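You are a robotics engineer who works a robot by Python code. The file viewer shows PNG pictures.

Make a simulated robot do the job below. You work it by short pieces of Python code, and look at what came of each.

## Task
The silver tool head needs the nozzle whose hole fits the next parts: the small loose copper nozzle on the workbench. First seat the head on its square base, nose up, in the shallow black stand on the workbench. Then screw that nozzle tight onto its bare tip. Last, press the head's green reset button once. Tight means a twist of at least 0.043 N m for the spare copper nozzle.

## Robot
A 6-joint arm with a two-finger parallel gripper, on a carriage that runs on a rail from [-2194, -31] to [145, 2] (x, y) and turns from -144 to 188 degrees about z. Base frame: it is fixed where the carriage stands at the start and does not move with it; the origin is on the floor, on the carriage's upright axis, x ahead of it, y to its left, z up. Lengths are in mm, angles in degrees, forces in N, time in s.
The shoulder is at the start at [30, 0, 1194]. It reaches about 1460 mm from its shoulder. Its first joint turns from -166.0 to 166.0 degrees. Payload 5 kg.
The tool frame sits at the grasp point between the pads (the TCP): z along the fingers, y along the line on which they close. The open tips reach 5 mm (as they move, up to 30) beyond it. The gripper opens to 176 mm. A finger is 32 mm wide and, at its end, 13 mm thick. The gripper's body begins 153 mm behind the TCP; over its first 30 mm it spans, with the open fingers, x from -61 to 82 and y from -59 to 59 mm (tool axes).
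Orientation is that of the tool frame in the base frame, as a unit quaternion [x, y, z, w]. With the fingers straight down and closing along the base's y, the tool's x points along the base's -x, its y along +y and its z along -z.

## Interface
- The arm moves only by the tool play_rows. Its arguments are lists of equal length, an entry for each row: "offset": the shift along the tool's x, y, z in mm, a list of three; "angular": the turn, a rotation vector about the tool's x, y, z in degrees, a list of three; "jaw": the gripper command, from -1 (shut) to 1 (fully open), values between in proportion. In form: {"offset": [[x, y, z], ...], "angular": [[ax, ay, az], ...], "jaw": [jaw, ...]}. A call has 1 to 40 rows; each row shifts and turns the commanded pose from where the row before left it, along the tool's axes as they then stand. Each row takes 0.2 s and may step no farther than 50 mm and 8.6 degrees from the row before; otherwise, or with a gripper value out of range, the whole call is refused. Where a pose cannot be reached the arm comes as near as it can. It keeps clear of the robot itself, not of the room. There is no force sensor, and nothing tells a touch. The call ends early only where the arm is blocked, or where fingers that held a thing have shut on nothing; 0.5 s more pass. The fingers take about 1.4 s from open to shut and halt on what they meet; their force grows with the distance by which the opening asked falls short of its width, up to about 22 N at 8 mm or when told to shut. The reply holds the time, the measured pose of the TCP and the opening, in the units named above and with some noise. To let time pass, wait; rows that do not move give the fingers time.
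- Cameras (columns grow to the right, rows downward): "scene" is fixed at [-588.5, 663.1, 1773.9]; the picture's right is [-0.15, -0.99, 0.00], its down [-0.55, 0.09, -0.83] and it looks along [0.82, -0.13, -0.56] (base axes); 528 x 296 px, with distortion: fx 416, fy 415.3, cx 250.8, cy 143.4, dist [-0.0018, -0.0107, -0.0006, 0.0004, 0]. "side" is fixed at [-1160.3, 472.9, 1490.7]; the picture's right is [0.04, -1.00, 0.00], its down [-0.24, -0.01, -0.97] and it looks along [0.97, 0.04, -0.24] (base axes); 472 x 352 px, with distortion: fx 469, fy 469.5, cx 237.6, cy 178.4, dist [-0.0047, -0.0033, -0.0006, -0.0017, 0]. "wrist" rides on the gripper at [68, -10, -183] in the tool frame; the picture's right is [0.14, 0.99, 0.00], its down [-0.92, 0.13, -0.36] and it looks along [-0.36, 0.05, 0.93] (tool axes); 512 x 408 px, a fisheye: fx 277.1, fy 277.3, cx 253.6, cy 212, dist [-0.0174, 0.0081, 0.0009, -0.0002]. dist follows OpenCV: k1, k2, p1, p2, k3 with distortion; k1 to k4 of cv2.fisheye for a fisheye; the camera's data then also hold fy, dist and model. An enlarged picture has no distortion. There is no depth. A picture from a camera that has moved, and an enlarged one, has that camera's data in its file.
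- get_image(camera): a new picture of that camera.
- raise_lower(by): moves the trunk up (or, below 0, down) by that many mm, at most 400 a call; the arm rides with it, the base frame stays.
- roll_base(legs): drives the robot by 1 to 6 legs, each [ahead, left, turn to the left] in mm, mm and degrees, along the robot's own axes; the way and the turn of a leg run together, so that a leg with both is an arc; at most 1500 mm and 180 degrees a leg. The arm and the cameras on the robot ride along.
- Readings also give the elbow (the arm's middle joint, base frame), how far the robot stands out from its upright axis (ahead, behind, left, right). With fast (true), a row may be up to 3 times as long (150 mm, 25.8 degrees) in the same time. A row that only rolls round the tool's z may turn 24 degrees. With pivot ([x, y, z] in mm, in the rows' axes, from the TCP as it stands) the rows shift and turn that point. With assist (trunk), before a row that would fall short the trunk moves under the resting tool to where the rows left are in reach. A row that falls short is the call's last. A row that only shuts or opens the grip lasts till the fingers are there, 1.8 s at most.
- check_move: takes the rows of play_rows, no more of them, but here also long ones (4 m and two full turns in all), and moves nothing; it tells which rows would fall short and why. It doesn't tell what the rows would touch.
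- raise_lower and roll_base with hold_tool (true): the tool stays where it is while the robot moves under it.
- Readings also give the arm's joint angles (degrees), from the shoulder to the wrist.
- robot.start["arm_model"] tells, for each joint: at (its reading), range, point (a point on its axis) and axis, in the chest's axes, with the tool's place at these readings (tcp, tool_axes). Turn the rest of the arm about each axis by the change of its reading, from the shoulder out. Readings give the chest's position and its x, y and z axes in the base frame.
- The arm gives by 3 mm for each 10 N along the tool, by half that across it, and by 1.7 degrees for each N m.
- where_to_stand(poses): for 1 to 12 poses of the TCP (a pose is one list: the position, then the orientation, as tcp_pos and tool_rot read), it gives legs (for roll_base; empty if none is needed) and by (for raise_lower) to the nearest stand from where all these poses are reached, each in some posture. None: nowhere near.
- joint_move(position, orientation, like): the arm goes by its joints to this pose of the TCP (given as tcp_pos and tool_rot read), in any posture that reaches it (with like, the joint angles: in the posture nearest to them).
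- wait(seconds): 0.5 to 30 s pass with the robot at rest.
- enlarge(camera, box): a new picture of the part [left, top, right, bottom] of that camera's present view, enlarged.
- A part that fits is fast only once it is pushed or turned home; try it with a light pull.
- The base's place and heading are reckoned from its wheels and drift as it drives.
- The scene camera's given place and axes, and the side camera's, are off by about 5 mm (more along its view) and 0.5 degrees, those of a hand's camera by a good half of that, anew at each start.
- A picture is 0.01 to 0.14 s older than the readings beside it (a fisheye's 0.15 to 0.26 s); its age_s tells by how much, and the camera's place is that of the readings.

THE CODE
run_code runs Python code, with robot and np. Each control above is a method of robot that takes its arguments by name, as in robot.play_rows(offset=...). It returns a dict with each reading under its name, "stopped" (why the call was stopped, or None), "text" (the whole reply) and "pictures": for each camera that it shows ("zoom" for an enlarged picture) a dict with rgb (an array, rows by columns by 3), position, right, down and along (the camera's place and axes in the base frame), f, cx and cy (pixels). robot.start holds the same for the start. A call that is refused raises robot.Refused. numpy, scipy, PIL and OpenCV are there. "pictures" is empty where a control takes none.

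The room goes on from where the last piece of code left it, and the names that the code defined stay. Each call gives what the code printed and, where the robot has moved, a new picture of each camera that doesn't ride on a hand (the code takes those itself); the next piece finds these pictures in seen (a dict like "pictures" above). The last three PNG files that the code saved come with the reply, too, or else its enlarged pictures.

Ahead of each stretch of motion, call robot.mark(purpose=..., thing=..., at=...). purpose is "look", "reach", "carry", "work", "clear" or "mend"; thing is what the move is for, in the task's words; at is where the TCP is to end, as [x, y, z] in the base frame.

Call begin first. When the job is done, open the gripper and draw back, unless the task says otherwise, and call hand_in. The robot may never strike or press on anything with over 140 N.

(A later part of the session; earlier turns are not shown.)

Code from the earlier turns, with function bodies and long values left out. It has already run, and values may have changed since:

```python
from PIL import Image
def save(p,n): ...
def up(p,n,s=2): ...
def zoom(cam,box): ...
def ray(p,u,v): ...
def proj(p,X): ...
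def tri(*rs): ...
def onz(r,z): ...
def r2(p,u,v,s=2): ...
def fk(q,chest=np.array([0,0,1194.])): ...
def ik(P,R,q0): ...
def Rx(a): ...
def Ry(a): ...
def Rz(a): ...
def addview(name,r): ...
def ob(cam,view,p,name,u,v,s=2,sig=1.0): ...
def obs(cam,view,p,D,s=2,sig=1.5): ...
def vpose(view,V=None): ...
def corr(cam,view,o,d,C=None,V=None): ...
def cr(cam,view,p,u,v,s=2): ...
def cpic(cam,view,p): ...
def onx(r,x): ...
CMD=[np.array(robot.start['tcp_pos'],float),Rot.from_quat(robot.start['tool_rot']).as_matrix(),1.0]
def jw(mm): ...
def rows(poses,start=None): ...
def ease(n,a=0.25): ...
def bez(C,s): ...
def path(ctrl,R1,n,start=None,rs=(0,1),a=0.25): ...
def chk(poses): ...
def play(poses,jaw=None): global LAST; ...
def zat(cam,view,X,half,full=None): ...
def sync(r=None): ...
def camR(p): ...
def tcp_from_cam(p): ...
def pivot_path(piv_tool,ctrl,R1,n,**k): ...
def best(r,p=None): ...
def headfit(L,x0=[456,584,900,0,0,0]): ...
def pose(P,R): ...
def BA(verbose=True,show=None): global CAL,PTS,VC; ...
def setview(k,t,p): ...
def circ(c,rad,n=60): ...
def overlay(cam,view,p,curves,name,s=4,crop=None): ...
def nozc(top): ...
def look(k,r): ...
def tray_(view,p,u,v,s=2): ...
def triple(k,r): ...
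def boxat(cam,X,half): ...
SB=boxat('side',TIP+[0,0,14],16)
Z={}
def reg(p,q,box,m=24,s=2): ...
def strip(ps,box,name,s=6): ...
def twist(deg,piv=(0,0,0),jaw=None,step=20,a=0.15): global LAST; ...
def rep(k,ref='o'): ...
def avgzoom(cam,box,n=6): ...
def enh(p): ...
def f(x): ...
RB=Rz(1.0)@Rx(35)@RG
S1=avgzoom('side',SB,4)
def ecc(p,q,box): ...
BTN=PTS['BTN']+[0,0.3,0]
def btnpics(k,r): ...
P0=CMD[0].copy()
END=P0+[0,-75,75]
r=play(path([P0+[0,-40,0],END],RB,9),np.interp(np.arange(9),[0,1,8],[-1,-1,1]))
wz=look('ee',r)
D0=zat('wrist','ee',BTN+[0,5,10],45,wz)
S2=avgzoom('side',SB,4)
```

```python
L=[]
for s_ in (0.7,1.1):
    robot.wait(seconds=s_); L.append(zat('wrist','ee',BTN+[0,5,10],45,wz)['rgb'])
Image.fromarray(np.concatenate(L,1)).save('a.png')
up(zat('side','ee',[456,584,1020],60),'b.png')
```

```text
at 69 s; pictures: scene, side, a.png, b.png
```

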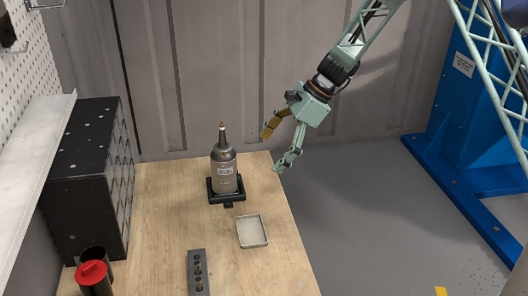

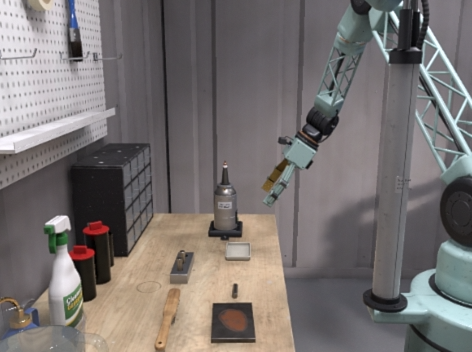

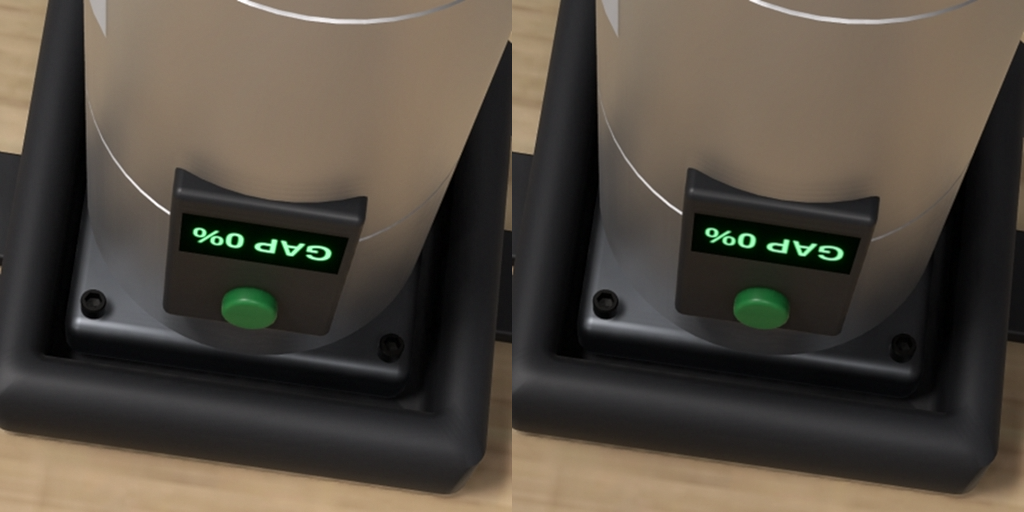

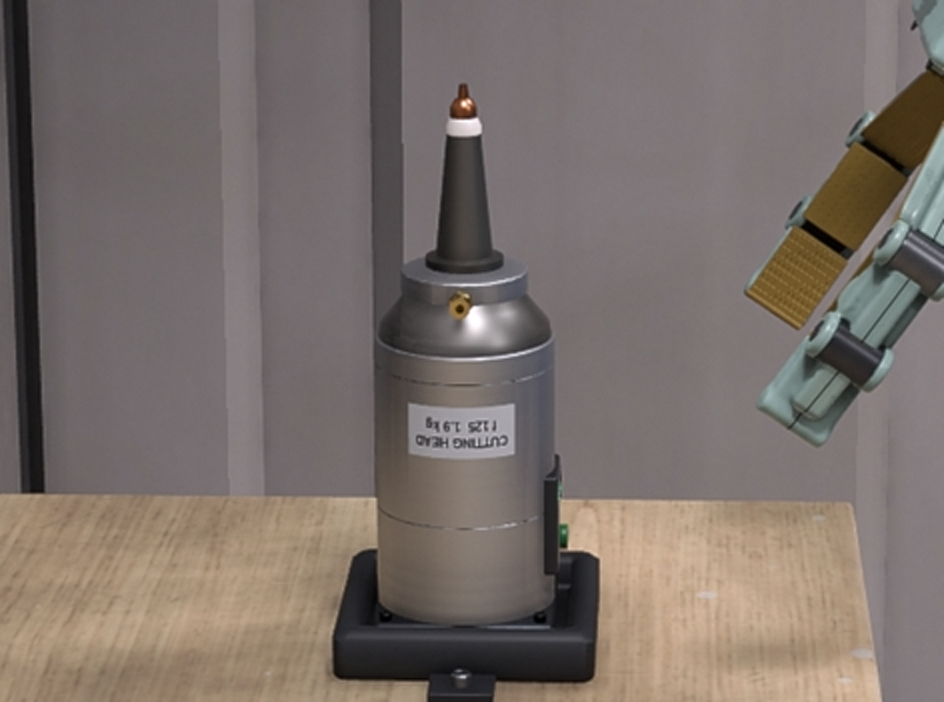

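Request:
hand_in()

```text
Handed in.
```

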